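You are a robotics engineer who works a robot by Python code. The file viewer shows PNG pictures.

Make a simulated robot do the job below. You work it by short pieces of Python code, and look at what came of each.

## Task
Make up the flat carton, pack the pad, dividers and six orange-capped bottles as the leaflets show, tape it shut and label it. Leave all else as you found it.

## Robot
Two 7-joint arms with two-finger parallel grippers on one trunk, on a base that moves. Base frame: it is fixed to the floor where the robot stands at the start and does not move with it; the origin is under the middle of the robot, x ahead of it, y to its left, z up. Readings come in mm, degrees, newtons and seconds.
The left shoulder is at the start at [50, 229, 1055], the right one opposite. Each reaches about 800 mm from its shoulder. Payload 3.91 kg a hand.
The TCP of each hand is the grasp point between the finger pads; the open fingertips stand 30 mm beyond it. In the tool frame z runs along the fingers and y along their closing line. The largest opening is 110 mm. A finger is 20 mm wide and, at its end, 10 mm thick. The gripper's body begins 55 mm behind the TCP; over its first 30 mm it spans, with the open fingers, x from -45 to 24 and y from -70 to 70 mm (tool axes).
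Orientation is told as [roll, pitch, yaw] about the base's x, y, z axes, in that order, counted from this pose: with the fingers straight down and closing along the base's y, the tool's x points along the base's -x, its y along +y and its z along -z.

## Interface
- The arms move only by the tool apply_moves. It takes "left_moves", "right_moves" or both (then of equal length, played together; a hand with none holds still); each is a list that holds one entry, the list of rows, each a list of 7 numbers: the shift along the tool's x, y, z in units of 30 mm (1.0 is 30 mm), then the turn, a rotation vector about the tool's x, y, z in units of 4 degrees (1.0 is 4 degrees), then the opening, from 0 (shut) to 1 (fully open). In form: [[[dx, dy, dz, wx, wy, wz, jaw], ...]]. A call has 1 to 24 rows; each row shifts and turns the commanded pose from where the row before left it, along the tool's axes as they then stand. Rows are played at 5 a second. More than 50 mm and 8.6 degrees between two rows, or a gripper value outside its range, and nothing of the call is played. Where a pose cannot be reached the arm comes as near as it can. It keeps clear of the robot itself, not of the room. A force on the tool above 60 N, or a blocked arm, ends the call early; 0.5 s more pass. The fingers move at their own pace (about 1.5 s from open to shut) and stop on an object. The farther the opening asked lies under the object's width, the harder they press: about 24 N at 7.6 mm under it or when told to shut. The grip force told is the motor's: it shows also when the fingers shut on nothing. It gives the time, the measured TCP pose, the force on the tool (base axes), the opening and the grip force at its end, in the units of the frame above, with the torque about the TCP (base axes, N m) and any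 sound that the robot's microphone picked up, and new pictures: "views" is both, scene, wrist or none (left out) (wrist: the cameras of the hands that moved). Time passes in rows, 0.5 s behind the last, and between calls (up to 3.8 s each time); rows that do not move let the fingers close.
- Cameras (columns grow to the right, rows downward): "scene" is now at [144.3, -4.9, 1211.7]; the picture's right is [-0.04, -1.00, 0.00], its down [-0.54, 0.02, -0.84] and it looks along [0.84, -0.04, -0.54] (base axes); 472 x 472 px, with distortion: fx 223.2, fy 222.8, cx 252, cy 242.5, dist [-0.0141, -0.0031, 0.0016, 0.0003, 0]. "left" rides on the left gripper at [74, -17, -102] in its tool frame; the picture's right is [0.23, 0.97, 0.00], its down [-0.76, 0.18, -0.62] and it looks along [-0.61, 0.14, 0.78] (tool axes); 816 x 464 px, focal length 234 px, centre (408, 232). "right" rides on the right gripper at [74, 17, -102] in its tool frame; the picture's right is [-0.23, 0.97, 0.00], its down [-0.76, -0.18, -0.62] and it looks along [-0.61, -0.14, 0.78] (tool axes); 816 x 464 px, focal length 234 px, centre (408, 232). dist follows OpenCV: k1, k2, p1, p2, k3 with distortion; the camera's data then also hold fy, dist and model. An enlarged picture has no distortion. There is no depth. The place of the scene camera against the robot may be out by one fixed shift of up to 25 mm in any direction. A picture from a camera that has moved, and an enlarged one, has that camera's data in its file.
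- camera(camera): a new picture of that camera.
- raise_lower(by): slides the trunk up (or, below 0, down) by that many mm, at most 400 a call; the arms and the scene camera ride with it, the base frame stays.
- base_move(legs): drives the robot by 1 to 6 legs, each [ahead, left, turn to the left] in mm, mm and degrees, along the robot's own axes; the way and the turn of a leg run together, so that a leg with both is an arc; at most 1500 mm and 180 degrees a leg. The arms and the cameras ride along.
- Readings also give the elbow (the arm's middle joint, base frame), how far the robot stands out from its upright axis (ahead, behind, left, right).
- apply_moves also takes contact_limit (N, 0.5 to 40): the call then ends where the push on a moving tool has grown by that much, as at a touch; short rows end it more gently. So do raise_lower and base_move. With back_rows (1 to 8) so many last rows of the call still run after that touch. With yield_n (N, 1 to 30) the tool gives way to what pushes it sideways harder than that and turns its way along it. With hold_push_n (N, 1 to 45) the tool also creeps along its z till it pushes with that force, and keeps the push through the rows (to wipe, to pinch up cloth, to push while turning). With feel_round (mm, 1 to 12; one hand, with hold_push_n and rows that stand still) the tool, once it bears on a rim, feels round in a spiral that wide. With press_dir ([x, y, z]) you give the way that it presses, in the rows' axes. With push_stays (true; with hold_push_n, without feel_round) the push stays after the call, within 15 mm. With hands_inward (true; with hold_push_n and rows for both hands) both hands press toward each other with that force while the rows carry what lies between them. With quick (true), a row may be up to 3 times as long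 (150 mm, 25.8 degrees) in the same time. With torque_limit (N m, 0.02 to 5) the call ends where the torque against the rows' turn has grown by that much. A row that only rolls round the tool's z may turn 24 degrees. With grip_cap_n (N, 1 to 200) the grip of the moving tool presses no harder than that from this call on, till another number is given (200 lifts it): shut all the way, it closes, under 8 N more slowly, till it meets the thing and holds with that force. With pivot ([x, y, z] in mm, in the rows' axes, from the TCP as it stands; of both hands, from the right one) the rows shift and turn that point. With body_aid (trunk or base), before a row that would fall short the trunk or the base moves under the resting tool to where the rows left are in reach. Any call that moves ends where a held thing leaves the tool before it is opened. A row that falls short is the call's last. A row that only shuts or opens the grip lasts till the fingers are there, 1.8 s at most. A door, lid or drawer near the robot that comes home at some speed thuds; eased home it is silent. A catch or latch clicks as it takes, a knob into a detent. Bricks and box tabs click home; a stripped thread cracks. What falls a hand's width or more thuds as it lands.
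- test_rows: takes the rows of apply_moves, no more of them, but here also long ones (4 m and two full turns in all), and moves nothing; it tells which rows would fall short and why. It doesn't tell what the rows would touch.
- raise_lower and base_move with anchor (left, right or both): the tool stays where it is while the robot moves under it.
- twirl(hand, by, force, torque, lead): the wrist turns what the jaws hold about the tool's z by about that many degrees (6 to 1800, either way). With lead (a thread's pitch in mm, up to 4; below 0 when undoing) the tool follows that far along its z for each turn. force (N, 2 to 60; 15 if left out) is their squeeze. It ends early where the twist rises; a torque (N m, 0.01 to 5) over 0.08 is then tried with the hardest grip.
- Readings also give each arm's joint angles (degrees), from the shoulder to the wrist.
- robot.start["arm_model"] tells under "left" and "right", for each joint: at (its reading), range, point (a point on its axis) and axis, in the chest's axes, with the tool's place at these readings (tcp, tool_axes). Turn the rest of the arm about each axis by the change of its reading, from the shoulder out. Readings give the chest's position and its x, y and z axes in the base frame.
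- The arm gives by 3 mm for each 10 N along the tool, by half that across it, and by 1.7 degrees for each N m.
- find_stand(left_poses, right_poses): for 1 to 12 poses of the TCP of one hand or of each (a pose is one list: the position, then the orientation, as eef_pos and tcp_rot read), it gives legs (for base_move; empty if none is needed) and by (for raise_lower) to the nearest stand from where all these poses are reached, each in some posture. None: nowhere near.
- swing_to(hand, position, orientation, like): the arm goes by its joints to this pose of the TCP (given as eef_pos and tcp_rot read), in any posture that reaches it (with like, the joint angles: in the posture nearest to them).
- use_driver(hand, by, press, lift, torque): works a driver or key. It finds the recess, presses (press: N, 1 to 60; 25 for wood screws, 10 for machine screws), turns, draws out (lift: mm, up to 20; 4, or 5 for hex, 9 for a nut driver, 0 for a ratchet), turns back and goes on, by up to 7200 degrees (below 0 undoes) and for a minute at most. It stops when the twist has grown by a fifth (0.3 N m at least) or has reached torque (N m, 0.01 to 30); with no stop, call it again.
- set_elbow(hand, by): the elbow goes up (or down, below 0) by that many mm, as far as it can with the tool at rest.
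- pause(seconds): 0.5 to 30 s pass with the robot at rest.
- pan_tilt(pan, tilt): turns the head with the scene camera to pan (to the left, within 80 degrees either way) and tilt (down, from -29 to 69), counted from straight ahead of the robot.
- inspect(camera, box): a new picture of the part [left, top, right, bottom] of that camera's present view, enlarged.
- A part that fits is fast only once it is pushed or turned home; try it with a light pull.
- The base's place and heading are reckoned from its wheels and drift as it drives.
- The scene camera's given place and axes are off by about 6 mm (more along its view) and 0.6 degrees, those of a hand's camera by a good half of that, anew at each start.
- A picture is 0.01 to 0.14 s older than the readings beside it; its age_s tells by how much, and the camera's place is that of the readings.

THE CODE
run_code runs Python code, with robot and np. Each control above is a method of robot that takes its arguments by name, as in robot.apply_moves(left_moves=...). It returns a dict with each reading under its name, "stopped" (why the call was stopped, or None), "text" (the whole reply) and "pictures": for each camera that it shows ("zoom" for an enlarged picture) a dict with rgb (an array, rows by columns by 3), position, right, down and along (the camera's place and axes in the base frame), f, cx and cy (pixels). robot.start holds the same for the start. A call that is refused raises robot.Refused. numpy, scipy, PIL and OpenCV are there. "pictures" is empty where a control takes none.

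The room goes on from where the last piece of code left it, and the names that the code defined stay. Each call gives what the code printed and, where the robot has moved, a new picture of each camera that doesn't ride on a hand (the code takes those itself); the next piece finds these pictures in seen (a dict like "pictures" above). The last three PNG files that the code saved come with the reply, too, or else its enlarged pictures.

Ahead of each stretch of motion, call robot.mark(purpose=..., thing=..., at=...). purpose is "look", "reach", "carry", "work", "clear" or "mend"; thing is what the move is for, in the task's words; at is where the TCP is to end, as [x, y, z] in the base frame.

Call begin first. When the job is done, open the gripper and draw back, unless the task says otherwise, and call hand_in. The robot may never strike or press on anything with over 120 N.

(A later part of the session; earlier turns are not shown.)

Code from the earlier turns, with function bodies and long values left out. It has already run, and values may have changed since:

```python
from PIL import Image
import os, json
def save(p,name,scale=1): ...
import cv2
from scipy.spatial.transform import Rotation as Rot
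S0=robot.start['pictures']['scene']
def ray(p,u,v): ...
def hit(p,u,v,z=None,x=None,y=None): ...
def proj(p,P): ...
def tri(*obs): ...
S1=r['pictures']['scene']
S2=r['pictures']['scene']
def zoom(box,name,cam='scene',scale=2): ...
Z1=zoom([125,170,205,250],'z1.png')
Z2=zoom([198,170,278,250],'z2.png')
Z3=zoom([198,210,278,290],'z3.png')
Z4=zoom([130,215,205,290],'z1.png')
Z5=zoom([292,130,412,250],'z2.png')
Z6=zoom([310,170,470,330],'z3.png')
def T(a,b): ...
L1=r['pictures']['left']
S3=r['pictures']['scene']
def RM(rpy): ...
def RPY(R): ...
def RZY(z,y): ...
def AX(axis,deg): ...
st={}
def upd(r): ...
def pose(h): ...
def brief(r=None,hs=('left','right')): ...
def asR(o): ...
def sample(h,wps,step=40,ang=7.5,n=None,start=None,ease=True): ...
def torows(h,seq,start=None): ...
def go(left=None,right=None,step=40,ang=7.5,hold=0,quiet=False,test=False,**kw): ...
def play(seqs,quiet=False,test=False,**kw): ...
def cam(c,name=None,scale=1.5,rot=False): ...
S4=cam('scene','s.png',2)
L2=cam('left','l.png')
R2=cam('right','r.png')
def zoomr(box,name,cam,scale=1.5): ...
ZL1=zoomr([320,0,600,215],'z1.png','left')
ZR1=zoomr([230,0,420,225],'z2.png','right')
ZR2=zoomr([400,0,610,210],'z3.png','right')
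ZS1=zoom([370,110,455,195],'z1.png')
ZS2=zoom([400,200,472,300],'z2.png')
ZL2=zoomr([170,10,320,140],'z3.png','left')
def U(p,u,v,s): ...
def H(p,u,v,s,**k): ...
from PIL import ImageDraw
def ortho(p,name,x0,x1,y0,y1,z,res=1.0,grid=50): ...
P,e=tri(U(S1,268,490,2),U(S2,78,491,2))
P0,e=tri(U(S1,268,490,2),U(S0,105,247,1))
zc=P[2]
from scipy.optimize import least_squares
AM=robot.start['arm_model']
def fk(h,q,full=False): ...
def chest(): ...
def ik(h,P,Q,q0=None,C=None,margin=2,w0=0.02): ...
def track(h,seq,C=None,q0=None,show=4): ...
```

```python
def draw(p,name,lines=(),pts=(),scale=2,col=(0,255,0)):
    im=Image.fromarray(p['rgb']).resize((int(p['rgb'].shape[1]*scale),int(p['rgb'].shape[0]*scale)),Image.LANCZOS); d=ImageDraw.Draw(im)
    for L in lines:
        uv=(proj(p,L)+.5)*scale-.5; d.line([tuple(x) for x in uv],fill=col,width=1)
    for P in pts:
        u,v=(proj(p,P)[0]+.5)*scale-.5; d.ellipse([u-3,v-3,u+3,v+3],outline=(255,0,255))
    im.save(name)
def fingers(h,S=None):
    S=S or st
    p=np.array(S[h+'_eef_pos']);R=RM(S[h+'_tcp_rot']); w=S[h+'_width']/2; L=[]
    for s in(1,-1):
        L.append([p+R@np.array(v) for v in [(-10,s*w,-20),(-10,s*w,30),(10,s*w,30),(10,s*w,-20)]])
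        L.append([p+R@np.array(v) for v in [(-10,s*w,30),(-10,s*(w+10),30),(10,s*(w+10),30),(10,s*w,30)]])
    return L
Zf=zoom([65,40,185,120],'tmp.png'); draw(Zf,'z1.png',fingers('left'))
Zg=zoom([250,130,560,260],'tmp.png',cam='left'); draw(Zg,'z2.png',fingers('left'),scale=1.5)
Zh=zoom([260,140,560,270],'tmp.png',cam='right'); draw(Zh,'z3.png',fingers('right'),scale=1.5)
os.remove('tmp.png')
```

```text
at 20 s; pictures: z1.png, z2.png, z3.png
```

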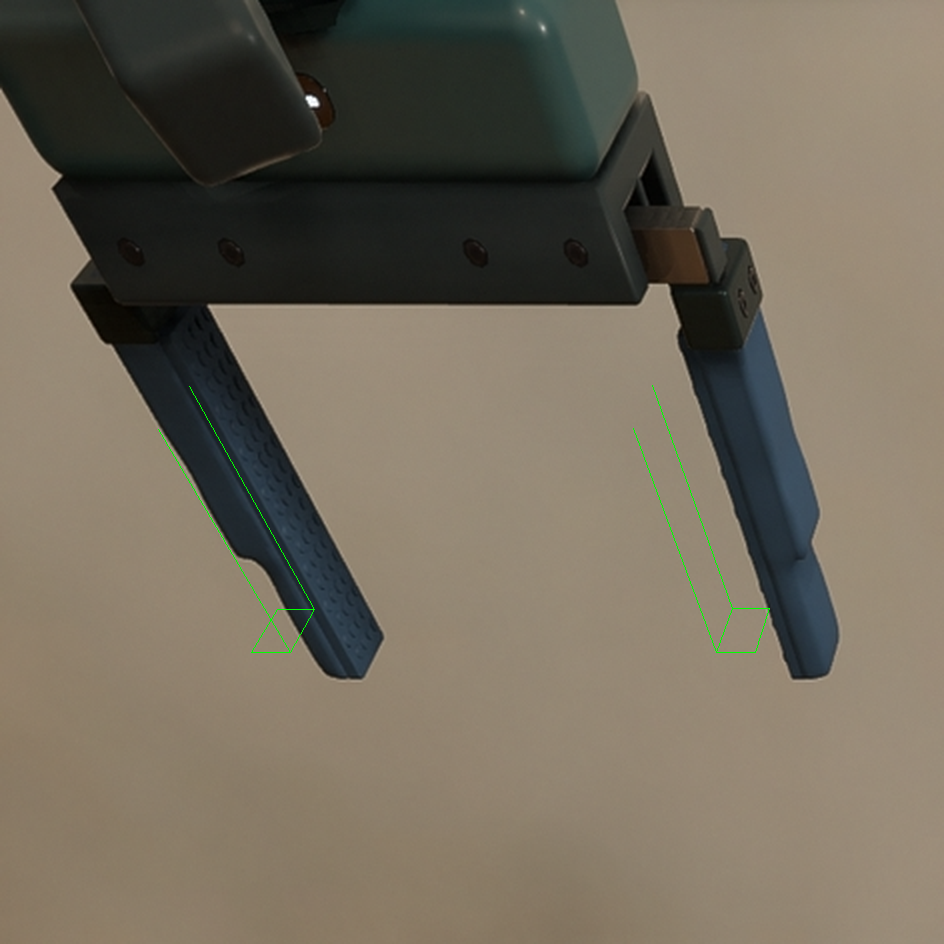

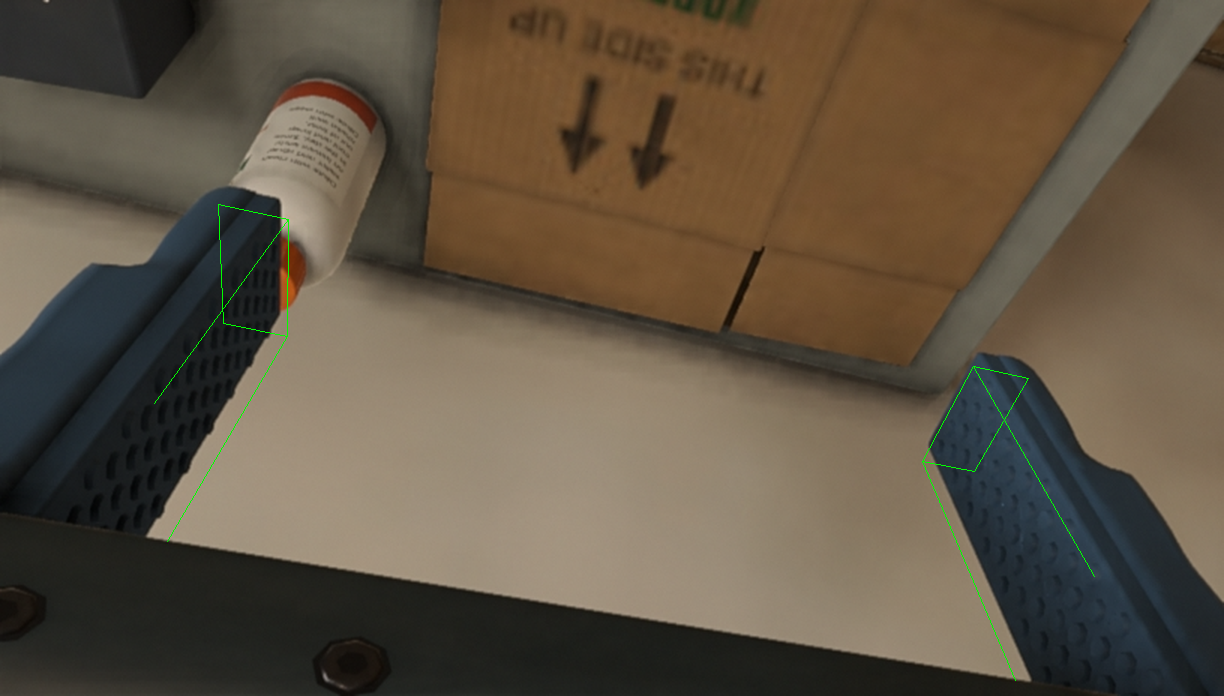

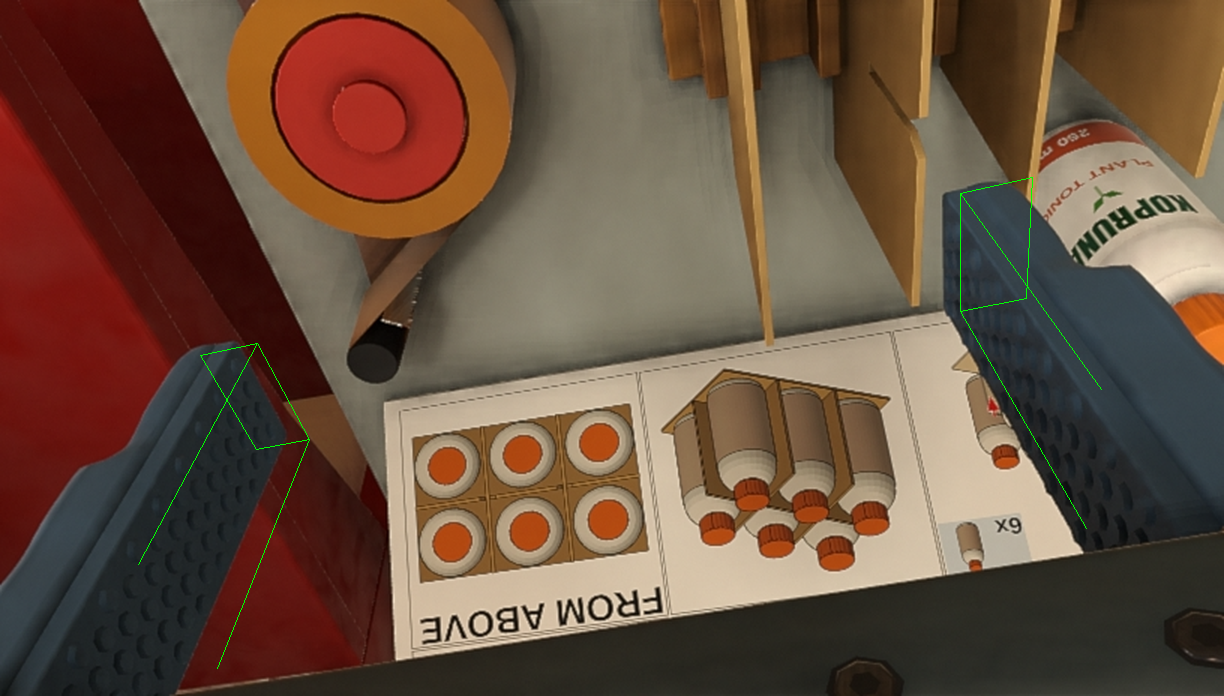

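```python
ZS3=zoom([320,190,440,310],'z1.png')
ZS4=zoom([290,100,370,230],'z2.png')
ZL3=zoom([0,0,200,215],'z3.png',cam='left',scale=1.5)
```

```text
at 20 s; pictures: z1.png, z2.png, z3.png
```

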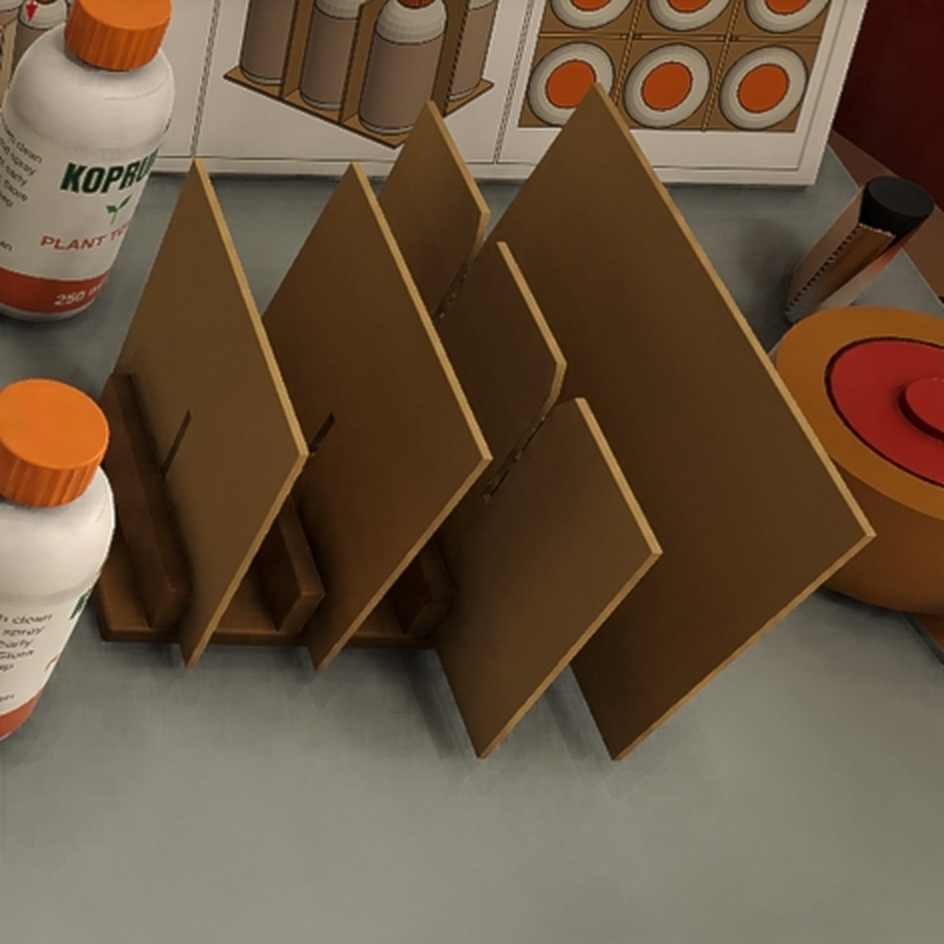

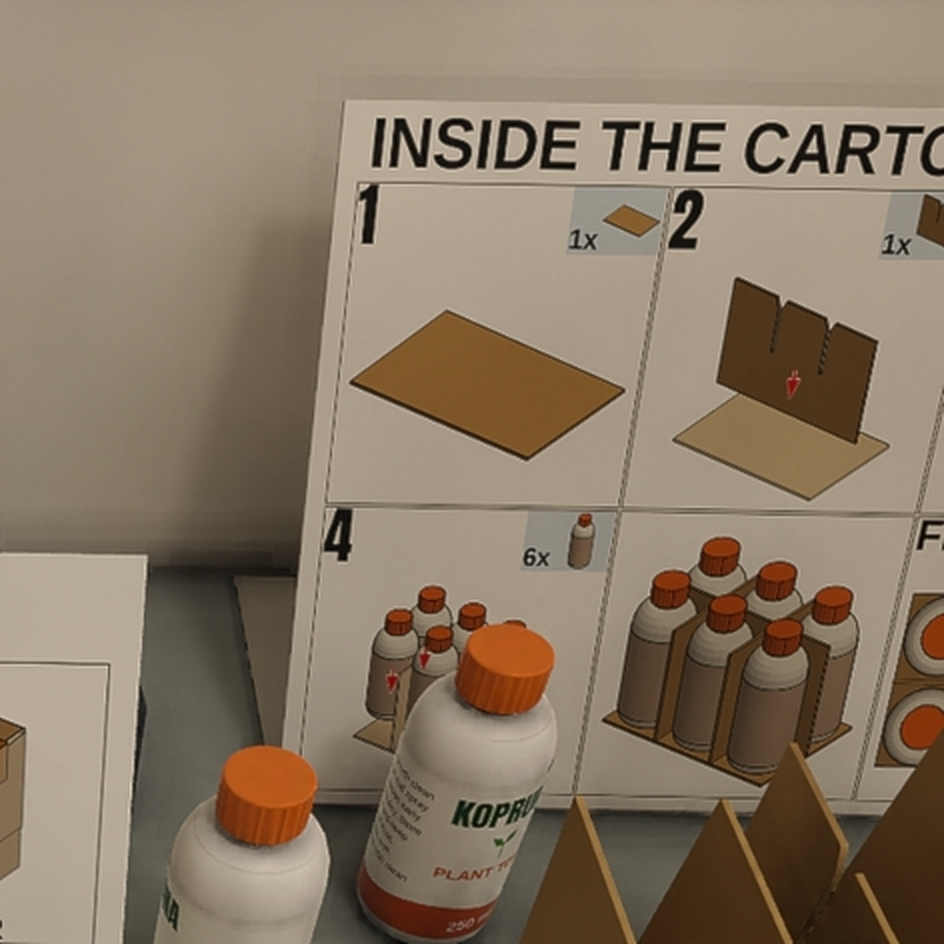

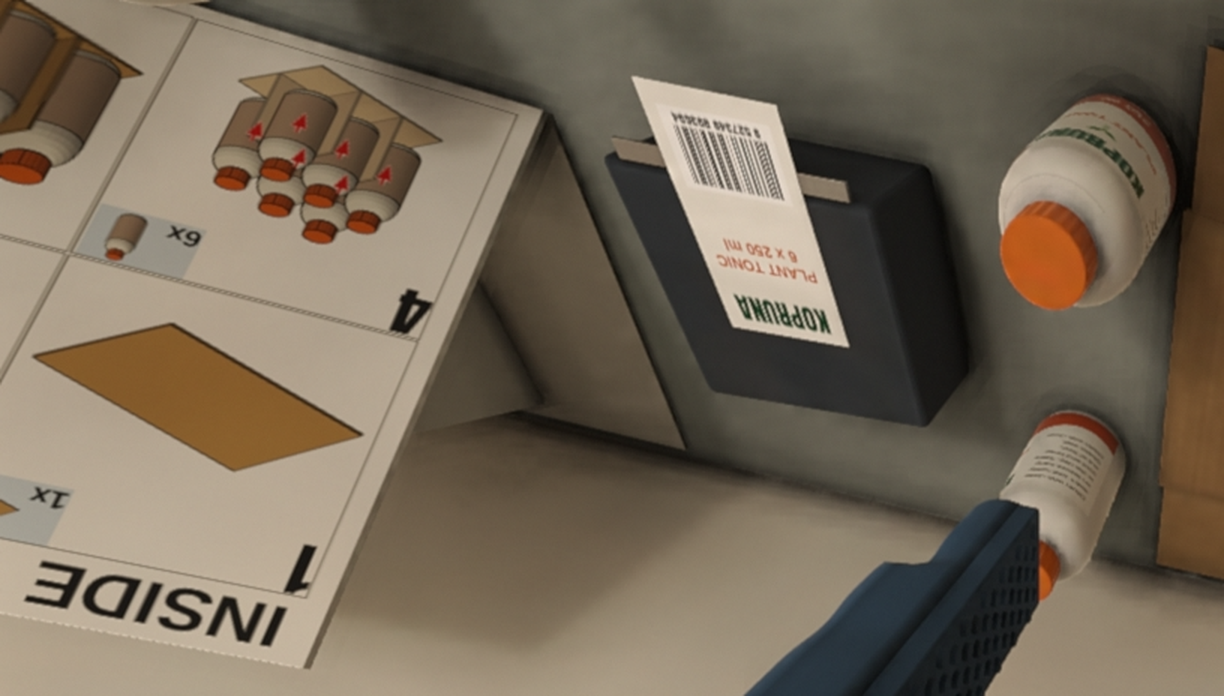

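```python
CAL={'scene':np.zeros(9),'left':np.zeros(9),'right':np.zeros(9)}
for p in (S0,S1,S2,S3,S4,Z1,Z2,Z3,Z4,Z5,Z6,ZS1,ZS2,ZS3,ZS4,Zf): p['cam']='scene'; p['head']=0
for p in (L1,L2,ZL1,ZL2,ZL3,Zg): p['cam']='left'; p['head']=0
for p in (R2,ZR1,ZR2,Zh): p['cam']='right'; p['head']=0
def corr(p):
    c=CAL[p['cam']] if 'cam' in p else np.zeros(9)
    M=np.stack([p['right'],p['down'],p['along']],1).astype(float)
    B=p.get('M0',M)
    u,_,vt=np.linalg.svd(M); M=u@vt
    o=np.array(p['position'],float)+B@c[:3]+AX([0,0,1],p.get('head',0))@c[6:9]
    return o,Rot.from_rotvec(B@np.radians(c[3:6])).as_matrix()@M
def axes(p): return np.stack([p['right'],p['down'],p['along']],1).astype(float)
for p in (Z1,Z2,Z3,Z4,Z5,Z6): p['M0']=axes(S2)
for p in (ZS1,ZS2,ZS3,ZS4,Zf): p['M0']=axes(S4)
for p in (ZL1,ZL2,ZL3,Zg): p['M0']=axes(L2)
for p in (ZR1,ZR2,Zh): p['M0']=axes(R2)
print(np.abs(axes(Zf)-axes(S4)).max(), Zf['f'],Zf['cx'],Zf['cy'])
def ray(p,u,v):
    f=p['f']; fy=p.get('fy',f)
    if p.get('dist') is not None and np.any(p['dist']):
        K=np.array([[f,0,p['cx']],[0,fy,p['cy']],[0,0,1.]])
        x,y=cv2.undistortPoints(np.array([[[u,v]]],float),K,np.array(p['dist'],float))[0,0]
    else: x,y=(u-p['cx'])/f,(v-p['cy'])/fy
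    o,M=corr(p); d=M@np.array([x,y,1]); return o,d/np.linalg.norm(d)
def proj(p,P):
    o,M=corr(p); Q=(np.atleast_2d(np.array(P,float))-o)@M
    x=Q[:,0]/Q[:,2];y=Q[:,1]/Q[:,2]
    if p.get('dist') is not None and np.any(p['dist']):
        k1,k2,p1,p2,k3=p['dist']; r2=x*x+y*y; k=1+k1*r2+k2*r2*r2+k3*r2**3
        x,y=x*k+2*p1*x*y+p2*(r2+2*x*x), y*k+p1*(r2+2*y*y)+2*p2*x*y
    return np.stack([p['cx']+p['f']*x,p['cy']+p.get('fy',p['f'])*y],1)
def tp(h,v,S=None):
    S=S or st; return np.array(S[h+'_eef_pos'])+RM(S[h+'_tcp_rot'])@np.array(v,float)
Sold={'right_eef_pos':[371.7,-577.2,1213.1],'right_tcp_rot':[0.1,0,-0.2]}
KNOWN=[(U(Zf,362,678,2),tp('left',(9.5,55,30)),.7),(U(Zf,383,637,2),tp('left',(-9.5,55,30)),.7),(U(Zf,792,677,2),tp('left',(9.5,-55,30)),.7),
 (U(Zg,279,199,1.5),tp('left',(9.5,-55,30)),.5),(U(Zg,279,317,1.5),tp('left',(-9.5,-55,30)),.5),(U(Zg,977,353,1.5),tp('left',(9.5,55,30)),.5),(U(Zg,929,445,1.5),tp('left',(-9.5,55,30)),.5),
 (U(Zh,236,342,1.5),tp('right',(9.5,-55,30)),.5),(U(Zh,286,437,1.5),tp('right',(-9.5,-55,30)),.5),(U(Zh,944,196,1.5),tp('right',(9.5,55,30)),.5),(U(Zh,945,311,1.5),tp('right',(-9.5,55,30)),.5),
 (U(Z6,261,472,2),tp('right',(9.5,55,30),Sold),1),(U(Z6,667,423,2),tp('right',(-9.5,-55,30),Sold),1),(U(Z6,714,473,2),tp('right',(9.5,-55,30),Sold),1)]
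SH={'s1 far':[U(ZS3,199,160,2),U(ZR2,775,541,1.5)],'s1 near':[U(ZS3,305,455,2),U(ZR2,877,128,1.5)],
 's2 near':[U(ZS3,488,458,2),U(ZR2,686,172,1.5)],'s2 far':[U(ZS3,356,164,2),U(ZR2,638,557,1.5)],
 'long near':[U(ZS3,658,552,2),U(ZR2,568,55,1.5)],'long far':[U(ZS3,431,102,2),U(ZR2,544,644,1.5)],
 'long near b':[U(ZS3,483,757,2),U(ZR2,470,55,1.5)],
 'pad near':[U(ZS3,870,534,2),U(ZR2,376,108,1.5)],'pad far':[U(ZS3,598,85,2),U(ZR2,425,674,1.5)],'pad near b':[U(ZS3,617,760,2),U(ZR2,356,86,1.5)],
 'leaf2 BR':[U(ZS2,355,128,2),U(Zh,385,402,1.5)],'roller':[U(ZS2,454,143,2),U(Zh,372,357,1.5)],'hub':[U(ZS2,514,394,2),U(Zh,370,118,1.5)],
 'lab1':[U(ZL2,346,72,1.5),U(ZR2,1044,572,1.5)],'lab2':[U(ZL2,584,120,1.5),U(ZR2,1181,542,1.5)],
 'leaf2 TL':[U(ZS4,344,101,2),U(ZL3,304,667,1.5)],'leaf2 base':[U(ZS4,234,577,2),U(ZL3,684,447,1.5)],
 'leaf2 grid':[U(ZS4,621,509,2),U(ZL3,70,253,1.5)],'pad pic':[U(ZS4,625,390,2),U(ZL3,33,356,1.5)],
 'capD':[U(ZS4,270,774,2),U(ZR2,1150,470,1.5)],
 'leaf1 TL':[U(ZL1,1104,134,1.5),U(S4,171.5,346.5,2)]}
def ba(verbose=True):
    def setc(x):
        CAL['scene']=x[:9].copy(); CAL['left']=np.r_[x[9:15],0,0,0]; CAL['right']=np.r_[x[15:21],0,0,0]
    def res(x):
        setc(x); out=[]
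        for o,P,s in KNOWN:
            a,d=ray(*o); v=P-a; out+=list((v-d*(v@d))/s)
        for k,obs in SH.items():
            P,_=tri(*obs)
            for o in obs:
                a,d=ray(*o); v=P-a; out+=list((v-d*(v@d))/1.0)
        pr=np.r_[4,4,6,.5,.5,.5,15,15,15,[2,2,3,.35,.35,.35]*2]
        return np.r_[out,x/pr]
    x0=np.r_[CAL['scene'],CAL['left'][:6],CAL['right'][:6]]
    s=least_squares(res,x0,loss='soft_l1'); setc(s.x)
    if verbose:
        for k in CAL: print(k,np.round(CAL[k],2).tolist())
        print([round(float(np.linalg.norm(np.cross(P-ray(*o)[0],ray(*o)[1]))),1) for o,P,_ in KNOWN])
        for k,obs in SH.items(): print(k,*tri(*obs))
ba()
```

```text
0.0 833.5 724.2 861.1
scene [-0.83, -0.08, 2.04, -0.07, 0.16, 0.08, 0.97, 17.85, 7.65]
left [0.16, 1.4, 3.4, -0.32, 0.04, -0.12, 0.0, 0.0, 0.0]
right [1.72, 0.36, 1.79, 0.18, 0.47, -0.18, 0.0, 0.0, 0.0]
[0.2, 0.5, 1.4, 0.1, 0.3, 0.2, 0.3, 0.3, 0.1, 0.0, 0.2, 0.6, 0.5, 0.5]
s1 far [ 766.  -627.8  987.2] [0.7, 0.7]
s1 near [ 635.7 -624.1  985.9] [0.2, 0.2]
s2 near [ 634.  -677.7  986.3] [0.2, 0.2]
s2 far [ 762.  -681.1  987.2] [0.5, 0.5]
long near [ 599.8 -713.   986.3] [0.1, 0.1]
long far [ 795.9 -719.1  987.1] [0.3, 0.3]
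long near b [ 600.4 -717.2  866.7] [0.0, 0.0]
pad near [ 598.8 -767.   995.8] [0.2, 0.2]
pad far [ 793.3 -773.1  996.3] [0.0, 0.0]
pad near b [ 599.5 -762.1  866.4] [0.3, 0.3]
leaf2 BR [ 887.7 -977.6  863.1] [0.7, 0.7]
roller [ 825.5 -951.2  911.4] [0.9, 0.9]
hub [ 714.5 -907.5  913.8] [0.1, 0.1]
lab1 [ 852.7 -458.1  931.5] [0.0, 0.0]
lab2 [ 848.7 -399.7  932.5] [0.4, 0.4]
leaf2 TL [1049.4 -562.5 1123.2] [0.1, 0.1]
leaf2 base [1087.7 -562.1  864.8] [0.3, 0.3]
leaf2 grid [ 964.1 -702.7  983.4] [0.2, 0.2]
pad pic [ 989.  -696.8 1027.3] [0.1, 0.1]
capD [ 758.3 -508.4 1003.8] [0.7, 0.7]
leaf1 TL [ 730.5  -26.9 1123.5] [0.2, 0.2]
at 20 s; pictures: none, as the robot has not moved
```

```python
def cam(c,name=None,scale=None):
    r=robot.camera(camera=c); p=r['pictures'][c]; p['cam']=c; p['head']=st['robot x, y, heading'][2]; p['S']=dict(st)
    if name: save(p,name,scale or (2 if c=='scene' else 1.5))
    return p
def zoom(box,name=None,cam='scene',scale=None):
    r=robot.inspect(camera=cam,box=[int(b) for b in box]); p=r['pictures']['zoom']; p['cam']=cam; p['head']=st['robot x, y, heading'][2]; p['S']=dict(st)
    if name: save(p,name,scale or (2 if cam=='scene' else 1.5))
    return p
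LF={}
LF['TL']=H(S4,171.5,346.5,2,z=1123.5);LF['TR']=H(S4,571,352,2,z=1123.5);LF['BL']=H(S4,226,590,2,z=863.5);LF['BR']=H(S4,555,599,2,z=863.5)
print(LF)
print('base rear',H(ZL1,748,108,1.5,z=864),H(ZR2,1049,322,1.5,z=864))
for nm,(u,v) in dict(FR=(331,47),Fslit=(714,177),FL=(932,254),creaseR=(308,211),creaseM=(658,316),creaseL=(856,379),c2R=(284,486),c2M=(555,550),c2L=(720,582),BR=(280,565),Bslit=(527,616),BL=(677,645)).items(): print(nm,H(ZL1,u,v,1.5,z=868))
print('A',H(S4,100,515,2,z=1004),'B',H(ZL3,1045,263,1.5,z=1004),'C',H(S4,450,310,2,z=1004),'D',H(ZS4,270,774,2,z=1004),'E',H(ZS4,508,654,2,z=1004),'F',H(ZS3,52,421,2,z=1004))
print('counter',tri(U(S1,268,490,2),U(S2,78,491,2)), H(S1,0,925,2,z=792),H(S1,152,510,2,z=792),H(S1,0,690,2,z=792))
u=(LF['TL']+LF['TR']-LF['BL']-LF['BR']);u/=np.linalg.norm(u); w=LF['TL']-LF['TR']+LF['BL']-LF['BR']; w/=np.linalg.norm(w); n=np.cross(w,u); print(u*100,w*100,n*100)
Gl=(LF['TL']+LF['TR'])/2+n*3-u*12; Rl=RZY(-u,-n); print(Gl,RPY(Rl))
C=[260,-250,1256,0]
seq=sample('left',[(Gl+u*70,Rl),(Gl,Rl),(Gl+[0,0,180],Rl)],start=(pose('left')[0]+[73,143,0],pose('left')[1]))
track('left',seq,C);
```

```text
{'TL': array([ 730.5,  -27. , 1123.5]), 'TR': array([ 715.6, -445.8, 1123.5]), 'BL': array([581.9, -20.3, 863.5]), 'BR': array([ 568. , -440.6,  863.5])}
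base rear [773.1 -29.  864. ] [ 756.4 -449.7  864. ]
FR [ 797.3 -228.   868. ]
Fslit [801.  -32.7 868. ]
FL [804.6  95.5 868. ]
creaseR [ 864.6 -232.7  868. ]
creaseM [867.8 -31.7 868. ]
creaseL [871.6  97.8 868. ]
c2R [1031.5 -234.8  868. ]
c2M [1033.2  -35.5  868. ]
c2L [1028.4   94.1  868. ]
BR [1100.  -233.5  868. ]
Bslit [1098.3  -36.1  868. ]
BL [1095.2   91.9  868. ]
A [ 598.7   56.  1004. ] B [ 854.3 -267.7 1004. ] C [1021.1 -288.4 1004. ] D [ 759.1 -508.3 1004. ] E [ 829.5 -612.  1004. ] F [ 634.4 -543.7 1004. ]
counter (array([803.3, 495.2, 789.8]), [0.1, 0.1]) [160.5 522.4 792. ] [745. 699. 792.] [396.  712.3 792. ]
[49.5 -2.  86.9] [ 3.4 99.9  0. ] [ 86.8  -3.  -49.5]
[ 719.7 -236.3 1111.6] [29.7 -0.1 87.9]
0 [ 873.  -25. 1252.] q [ 110   25  -93   53  -85   98 -145] err 0.0 elb [ 582.   92. 1356.] wr [ 842.  -33. 1439.]
4 [ 833.  -96. 1225.] q [ 109   15  -96   52  -80  108 -111] err 0.0 elb [ 599.   39. 1352.] wr [ 844. -124. 1413.]
8 [ 794. -167. 1199.] q [ 108    4 -104   44  -64  113  -80] err 0.0 elb [ 607.  -19. 1348.] wr [ 850. -193. 1378.]
12 [ 754. -238. 1172.] q [ 105   -4 -109   40  -46  112  -48] err 0.0 elb [ 609.  -60. 1331.] wr [ 848. -241. 1337.]
16 [ 720. -236. 1184.] q [ 109    3 -107   56  -43  108  -39] err 0.0 elb [ 606.  -23. 1352.] wr [ 814. -240. 1349.]
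19 [ 720. -236. 1292.] q [ 131  -10 -145   45   -4  113  -57] err 5.2 elb [ 548.  -86. 1444.] wr [ 808. -237. 1457.]
at 20 s; pictures: none, as the robot has not moved
```

```python
def base_to(x,y,th=None,via=(),**kw):
    bx,by,bt=st['robot x, y, heading']; legs=[]
    for tx,ty,tt in list(via)+[(x,y,th)]:
        tt=bt if tt is None else tt
        d=AX([0,0,1],-bt)@np.array([tx-bx,ty-by,0]); a=np.radians(tt-bt)
        if abs(a)>1e-3:
            M=np.array([[np.sin(a),-(1-np.cos(a))],[1-np.cos(a),np.sin(a)]])/a; d=np.linalg.solve(M,d[:2])
        legs.append([float(d[0]),float(d[1]),float(tt-bt)]); bx,by,bt=tx,ty,tt
    r=upd(robot.base_move(legs=legs,**kw)); brief(r); print('base',st['robot x, y, heading'],'chest',st['chest position']); return r
def mark(purpose,thing,at): robot.mark(purpose=purpose,thing=thing,at=[float(a) for a in at])
Gl=(LF['TL']+LF['TR'])/2+n*3-u*20; uL,wL,nL=u.copy(),w.copy(),n.copy()
mark('reach','leaflet',Gl)
base_to(265,-260,0)
go(left=[(Gl+u*75,Rl,0.4)])
L3=cam('left','l.png'); S5=cam('scene','s.png')
draw(L3,'l.png',[[LF['TL'],LF['TR'],LF['BR'],LF['BL'],LF['TL']]],[Gl],1.5)
draw(S5,'s.png',[[LF['TL'],LF['TR'],LF['BR'],LF['BL'],LF['TL']]]+fingers('left'),[Gl],2)
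```

```text
left p [885.0, -9.3, 1259.9] rot [-0.1, -11.7, 0.4] F [-0.8, 0.4, -0.2] M [-0.01, -0.03, 0.01] w 110.3 g 0.1 elb [579.0, 97.3, 1355.5] q [111, 28, -92, 53, -85, 96, -154]
right p [741.2, -672.1, 1179.8] rot [-0.2, -5.2, 0.5] F [0.6, -0.7, -0.2] M [0.03, 0.04, -0.02] w 110.2 g 0.0 elb [452.7, -762.9, 1276.8] q [98, 68, -79, 90, -89, 103, -158]
base [269.6, -257.8, 0.3] chest [266.8, -256.9, 1254.7]
  > left joints allow a turn about the tool's z of: [130.0, -230.0]
left p [754.1, -237.9, 1170.3] rot [29.9, -0.2, 87.9] F [0.0, 0.4, 0.5] M [0.0, -0.01, 0.01] w 43.7 g 0.1 elb [616.0, -55.1, 1330.0] q [105, -1, -106, 44, -48, 112, -45]
at 25 s; pictures: scene, l.png, s.png
```

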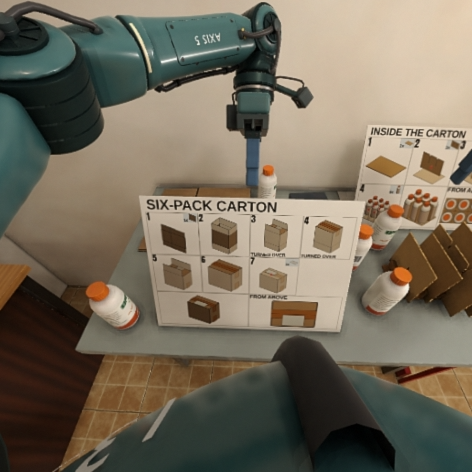

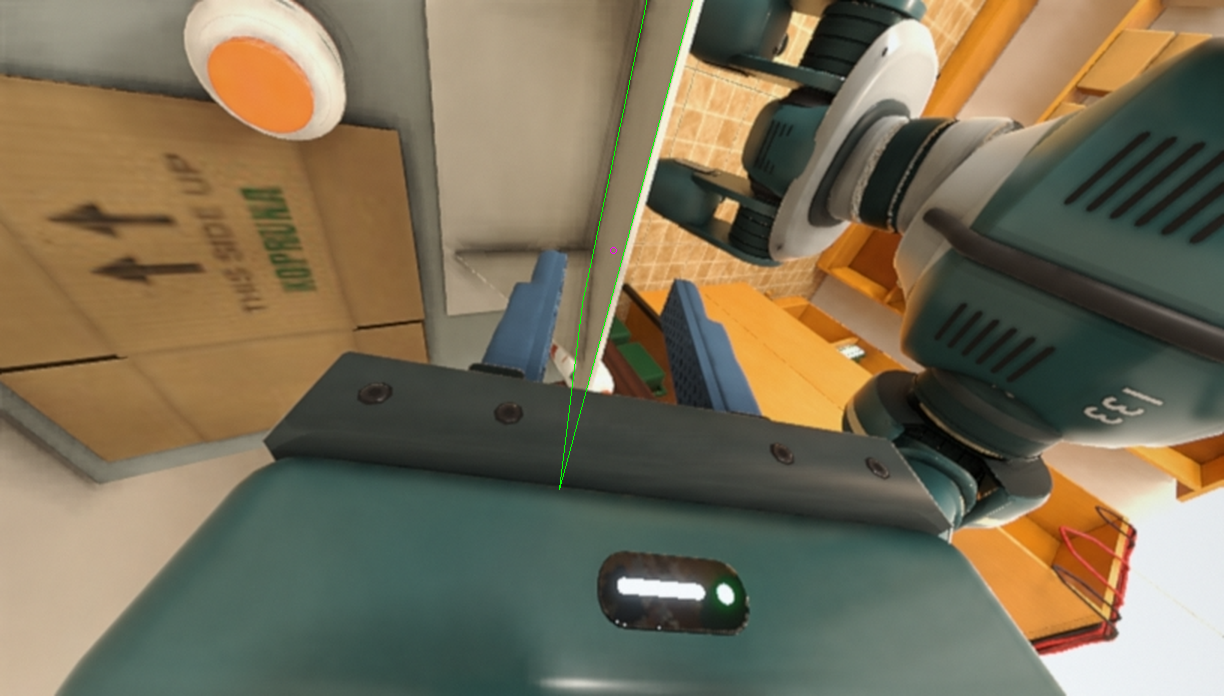

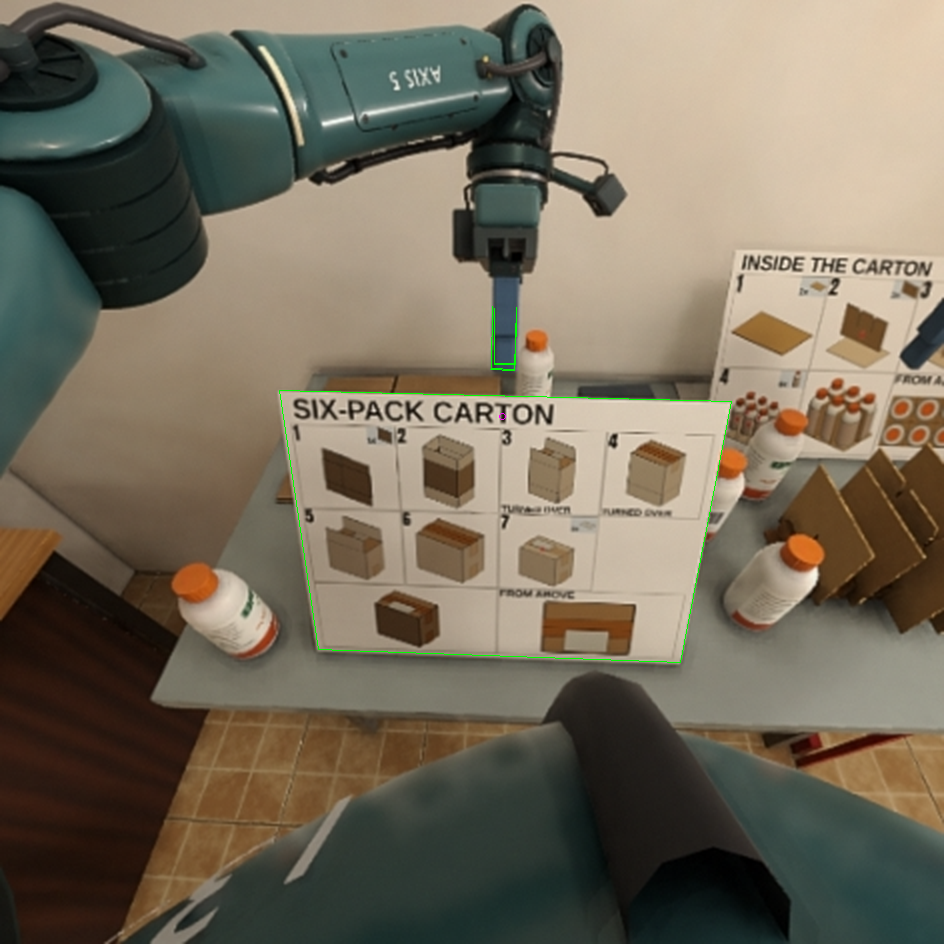

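```python
go(left=[(Gl,Rl,0.3)],step=25)
go(left=[(Gl,Rl,0.0)])
mark('carry','leaflet',Gl+[0,0,35])
go(left=[(Gl+[0,0,35],Rl,0)],step=6,contact_limit=14)
S5=cam('scene','s.png')
```

```text
> left joints allow a turn about the tool's z of: [140.0, -230.0]
left p [715.5, -237.5, 1105.4] rot [29.5, -0.2, 87.8] F [0.8, -0.6, -0.3] M [0.0, 0.02, -0.02] w 32.7 g 0.1 elb [619.9, -12.6, 1311.5] q [102, 6, -108, 64, -48, 99, -38]
  > left joints allow a turn about the tool's z of: [140.0, -230.0]
left p [714.4, -236.5, 1102.7] rot [29.9, -0.3, 87.8] F [-0.5, -0.1, 2.3] M [-0.08, 0.26, 0.04] w 2.9 g 24.5 elb [623.4, -12.9, 1311.7] q [102, 6, -108, 64, -48, 99, -38]
  > left joints allow a turn about the tool's z of: [140.0, -230.0]
left p [717.6, -235.5, 1140.6] rot [29.3, 0.3, 88.4] F [-0.1, -0.2, -3.4] M [0.0, -0.15, 0.01] w 2.9 g 23.7 elb [614.3, -10.8, 1328.6] q [105, 7, -106, 64, -47, 102, -37]
at 29 s; pictures: scene, s.png
```

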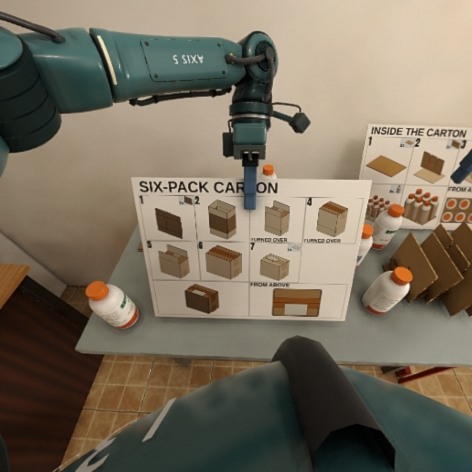

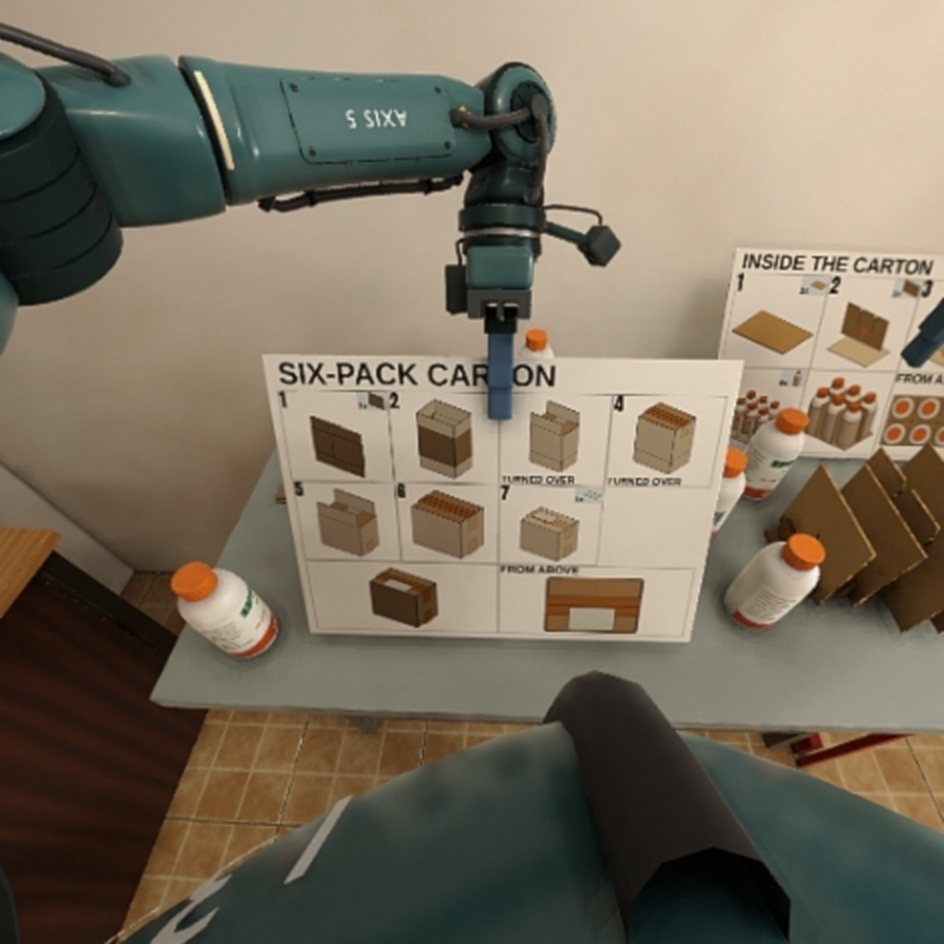

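```python
Gc=np.array([560,532,1035.]); Rc=AX([0,0,1],-90)@Rl
mark('carry','leaflet',Gc)
base_to(40,-20,0,via=[(40,-240,0)])
p=pose('left')[0]
wps=[([p[0]+5,170,1141],AX([0,0,1],-22)@Rl),([520,370,1120],AX([0,0,1],-68)@Rl),([560,490,1085],Rc)]
track('left',sample('left',wps+[(Gc,Rc)]),show=3); go(left=wps+[(Gc,Rc)],test=True);
r=upd(robot.pan_tilt(pan=35,tilt=45)); S6=cam('scene','s.png')
```

```text
left p [484.2, -3.5, 1139.3] rot [29.3, 0.2, 88.0] F [-0.4, -0.8, -2.0] M [0.0, -0.16, -0.01] w 2.9 g 23.9 elb [386.2, 223.8, 1326.1] q [105, 7, -106, 64, -47, 102, -37]
right p [506.4, -442.4, 1180.7] rot [-0.2, -5.2, 0.0] F [-0.3, -0.1, -0.2] M [-0.01, 0.0, 0.0] w 110.2 g 0.1 elb [217.7, -530.0, 1277.3] q [98, 68, -79, 89, -89, 103, -158]
base [35.0, -22.7, -0.3] chest [34.4, -24.4, 1251.8]
0 [ 485.   31. 1140.] q [ 106   12 -107   68  -49  104  -42] err 0.0 elb [ 382.  248. 1331.] wr [ 578.   21. 1305.]
3 [ 488.  135. 1141.] q [ 108   24 -109   76  -57  109  -60] err 0.0 elb [ 363.  314. 1336.] wr [ 577.  104. 1306.]
6 [ 498.  227. 1135.] q [ 110   33 -112   81  -69  112  -84] err 0.0 elb [ 341.  359. 1335.] wr [ 573.  170. 1300.]
9 [ 511.  313. 1126.] q [ 112   42 -116   84  -83  109 -111] err 0.0 elb [ 314.  398. 1333.] wr [ 562.  234. 1291.]
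12 [ 530.  400. 1111.] q [ 113   51 -120   84  -96  100 -137] err 0.0 elb [ 283.  432. 1324.] wr [ 553.  309. 1276.]
15 [ 560.  490. 1085.] q [ 110   56 -123   75 -104   85 -163] err 0.0 elb [ 266.  451. 1307.] wr [ 556.  396. 1250.]
17 [ 560.  532. 1035.] q [ 104   56 -124   68 -104   77 -167] err 0.0 elb [ 268.  453. 1285.] wr [ 556.  438. 1200.]
every row is in reach
at 35 s; pictures: scene, s.png
```

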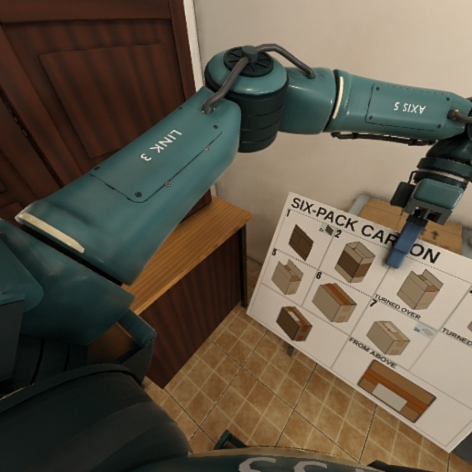

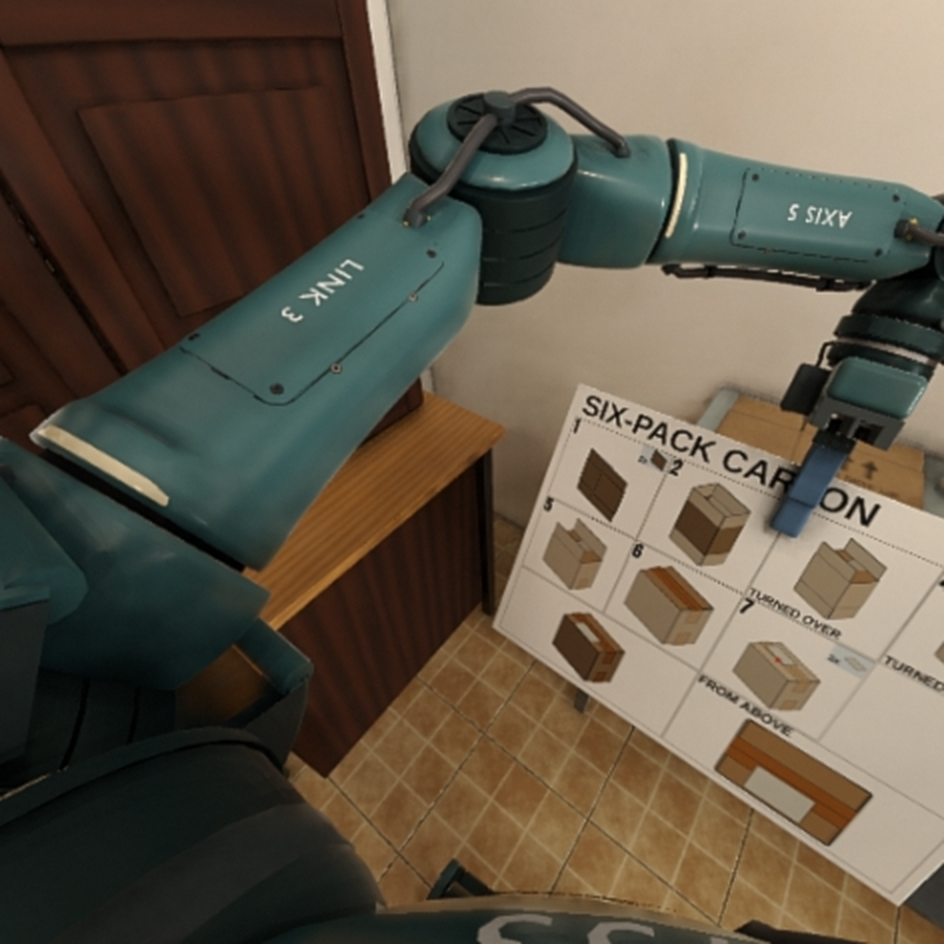

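```python
print(H(S6,505,428,2,z=790),H(S6,275,628,2,z=790),H(S6,423,403,2,z=790),H(S6,365,440,2,z=790))
go(left=wps+[(Gc+[0,0,25],Rc)],step=30,ang=6)
S6=cam('scene','s.png'); L4=cam('left','l.png')
```

```text
[794.5 499.3 790. ] [216.  505.6 790. ] [763.6 712.2 790. ] [590.4 721.2 790. ]
  > left joints allow a turn about the tool's z of: [0.0, -340.0]
left p [559.0, 533.4, 1060.9] rot [29.7, 0.0, -2.2] F [0.6, -0.5, -2.7] M [-0.13, 0.01, 0.01] w 2.9 g 24.0 elb [263.9, 456.7, 1299.1] q [108, 57, -125, 69, -103, 79, -168]
at 39 s; pictures: scene, s.png, l.png
```

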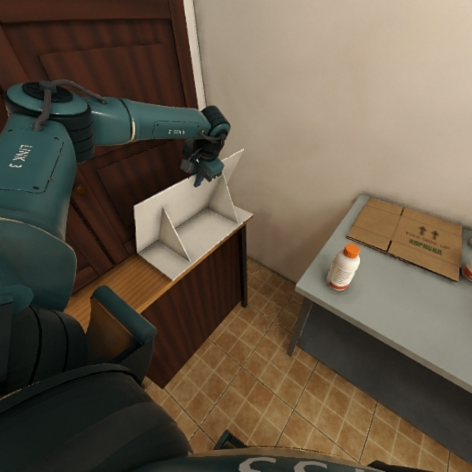

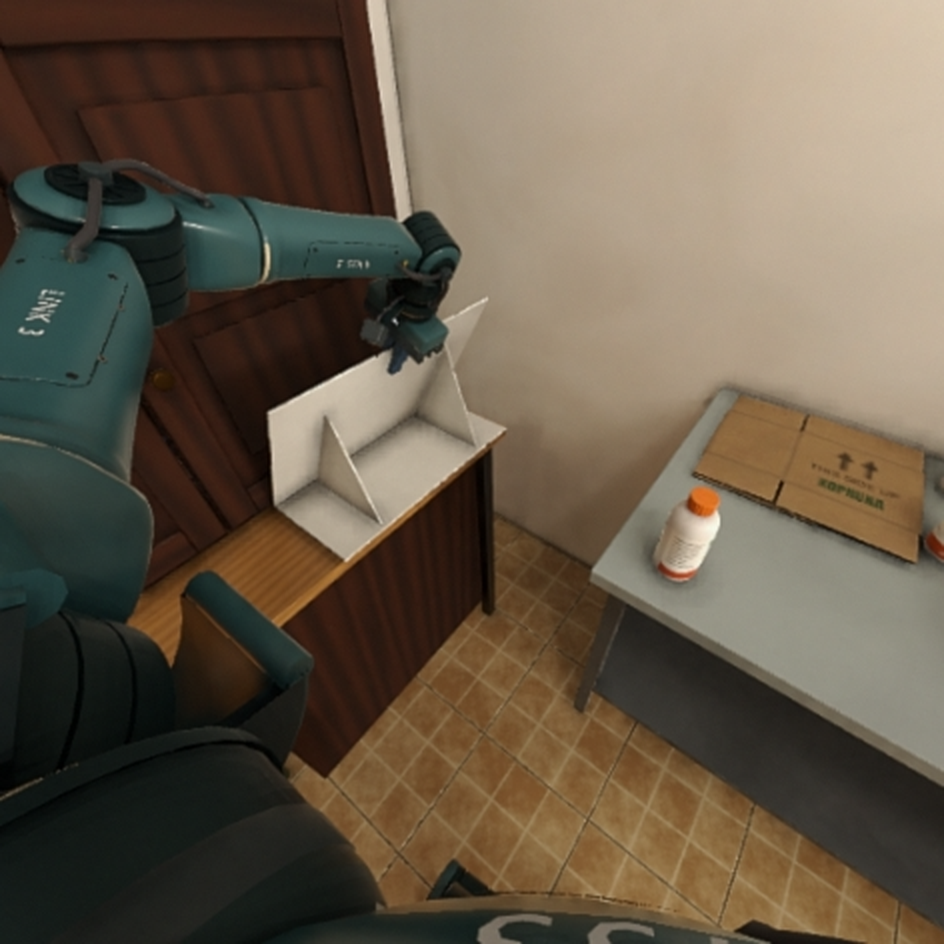

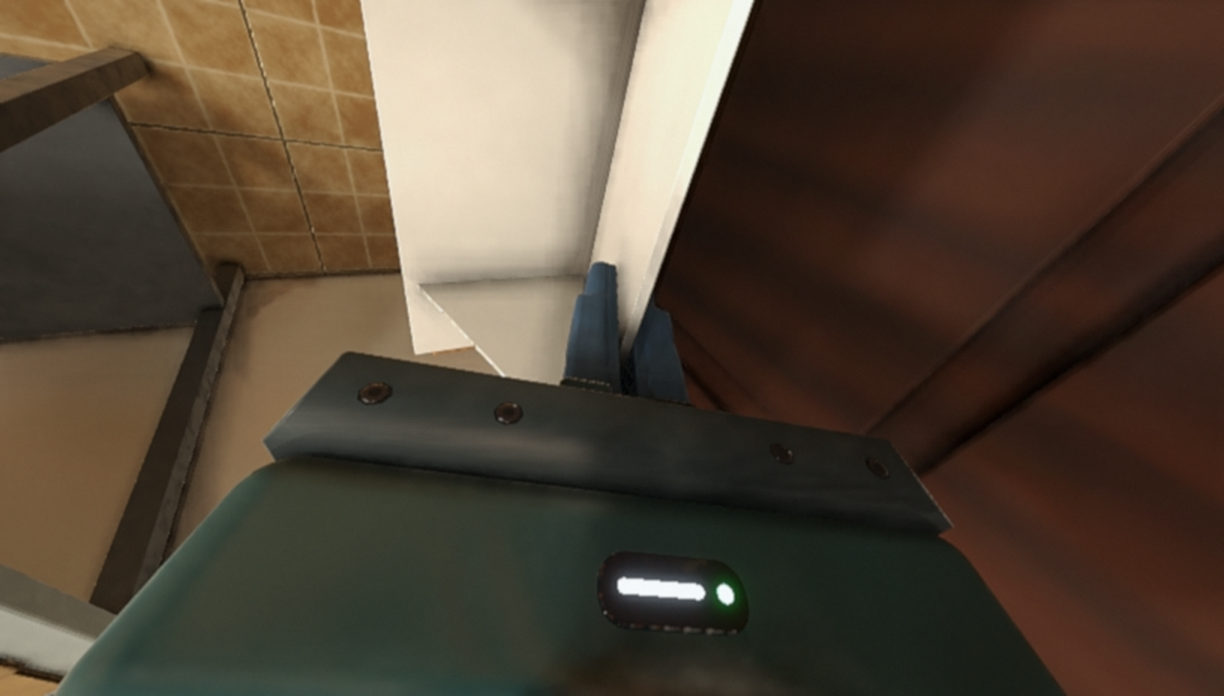

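```python
Gc=np.array([560,542,1035.])
r=go(left=[(Gc+[0,0,10],Rc),(Gc+[0,0,-14],Rc)],step=4,contact_limit=4)
r=upd(robot.pause(seconds=0.5)); brief(r,['left'])
```

```text
STOPPED: stopped in row 7 (left hand): the force on the tool changed by as much as was asked; the commanded pose now lies on the row's line, as far along as the tool got
  > left joints allow a turn about the tool's z of: [0.0, -340.0]
  > stopped in row 7 (left hand): the force on the tool changed by as much as was asked; the commanded pose now lies on the row's line, as far along as the tool got
left p [560.1, 540.7, 1043.2] rot [29.9, -0.2, -2.3] F [-0.1, 0.2, -0.9] M [-0.04, 0.14, -0.04] w 2.9 g 24.2 elb [268.2, 453.5, 1289.1] q [105, 56, -125, 67, -104, 77, -168]
left p [560.1, 540.7, 1043.2] rot [29.9, -0.2, -2.3] F [-0.3, -0.1, -1.5] M [-0.04, 0.09, -0.05] w 2.9 g 23.9 elb [268.2, 453.5, 1289.1] q [105, 56, -125, 67, -104, 77, -168]
at 42 s; pictures: scene
```

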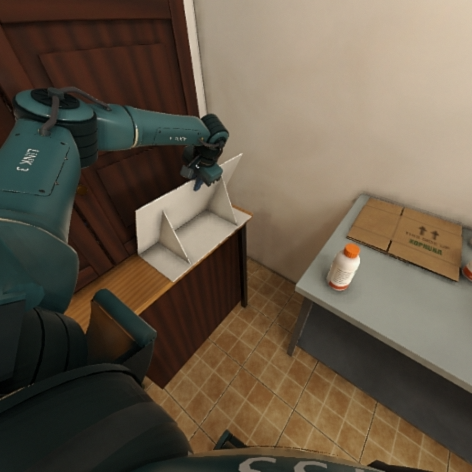

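```python
Gc=pose('left')[0]+[0,0,-2]
mark('clear','leaflet',Gc-Rc[:,2]*80)
go(left=[(Gc,Rc,0)],quiet=True); 
go(left=[(Gc,Rc,0.3)],quiet=True)
go(left=[(Gc-Rc[:,2]*80,Rc,0.3)],step=25)
Gc_base=list(st['robot x, y, heading'])
S7=cam('scene','s.png')
Zc=zoom([340,215,420,275],'z1.png'); Zc2=zoom([385,225,465,295],'z2.png')
```

```text
> left joints allow a turn about the tool's z of: [0.0, -340.0]
left p [557.8, 502.5, 1110.6] rot [29.7, 0.0, -2.0] F [0.8, 0.4, 0.6] M [-0.04, 0.01, -0.02] w 33.0 g 0.0 elb [261.0, 454.1, 1316.3] q [113, 57, -123, 74, -103, 88, -166]
at 45 s; pictures: scene, s.png, z1.png, z2.png
```

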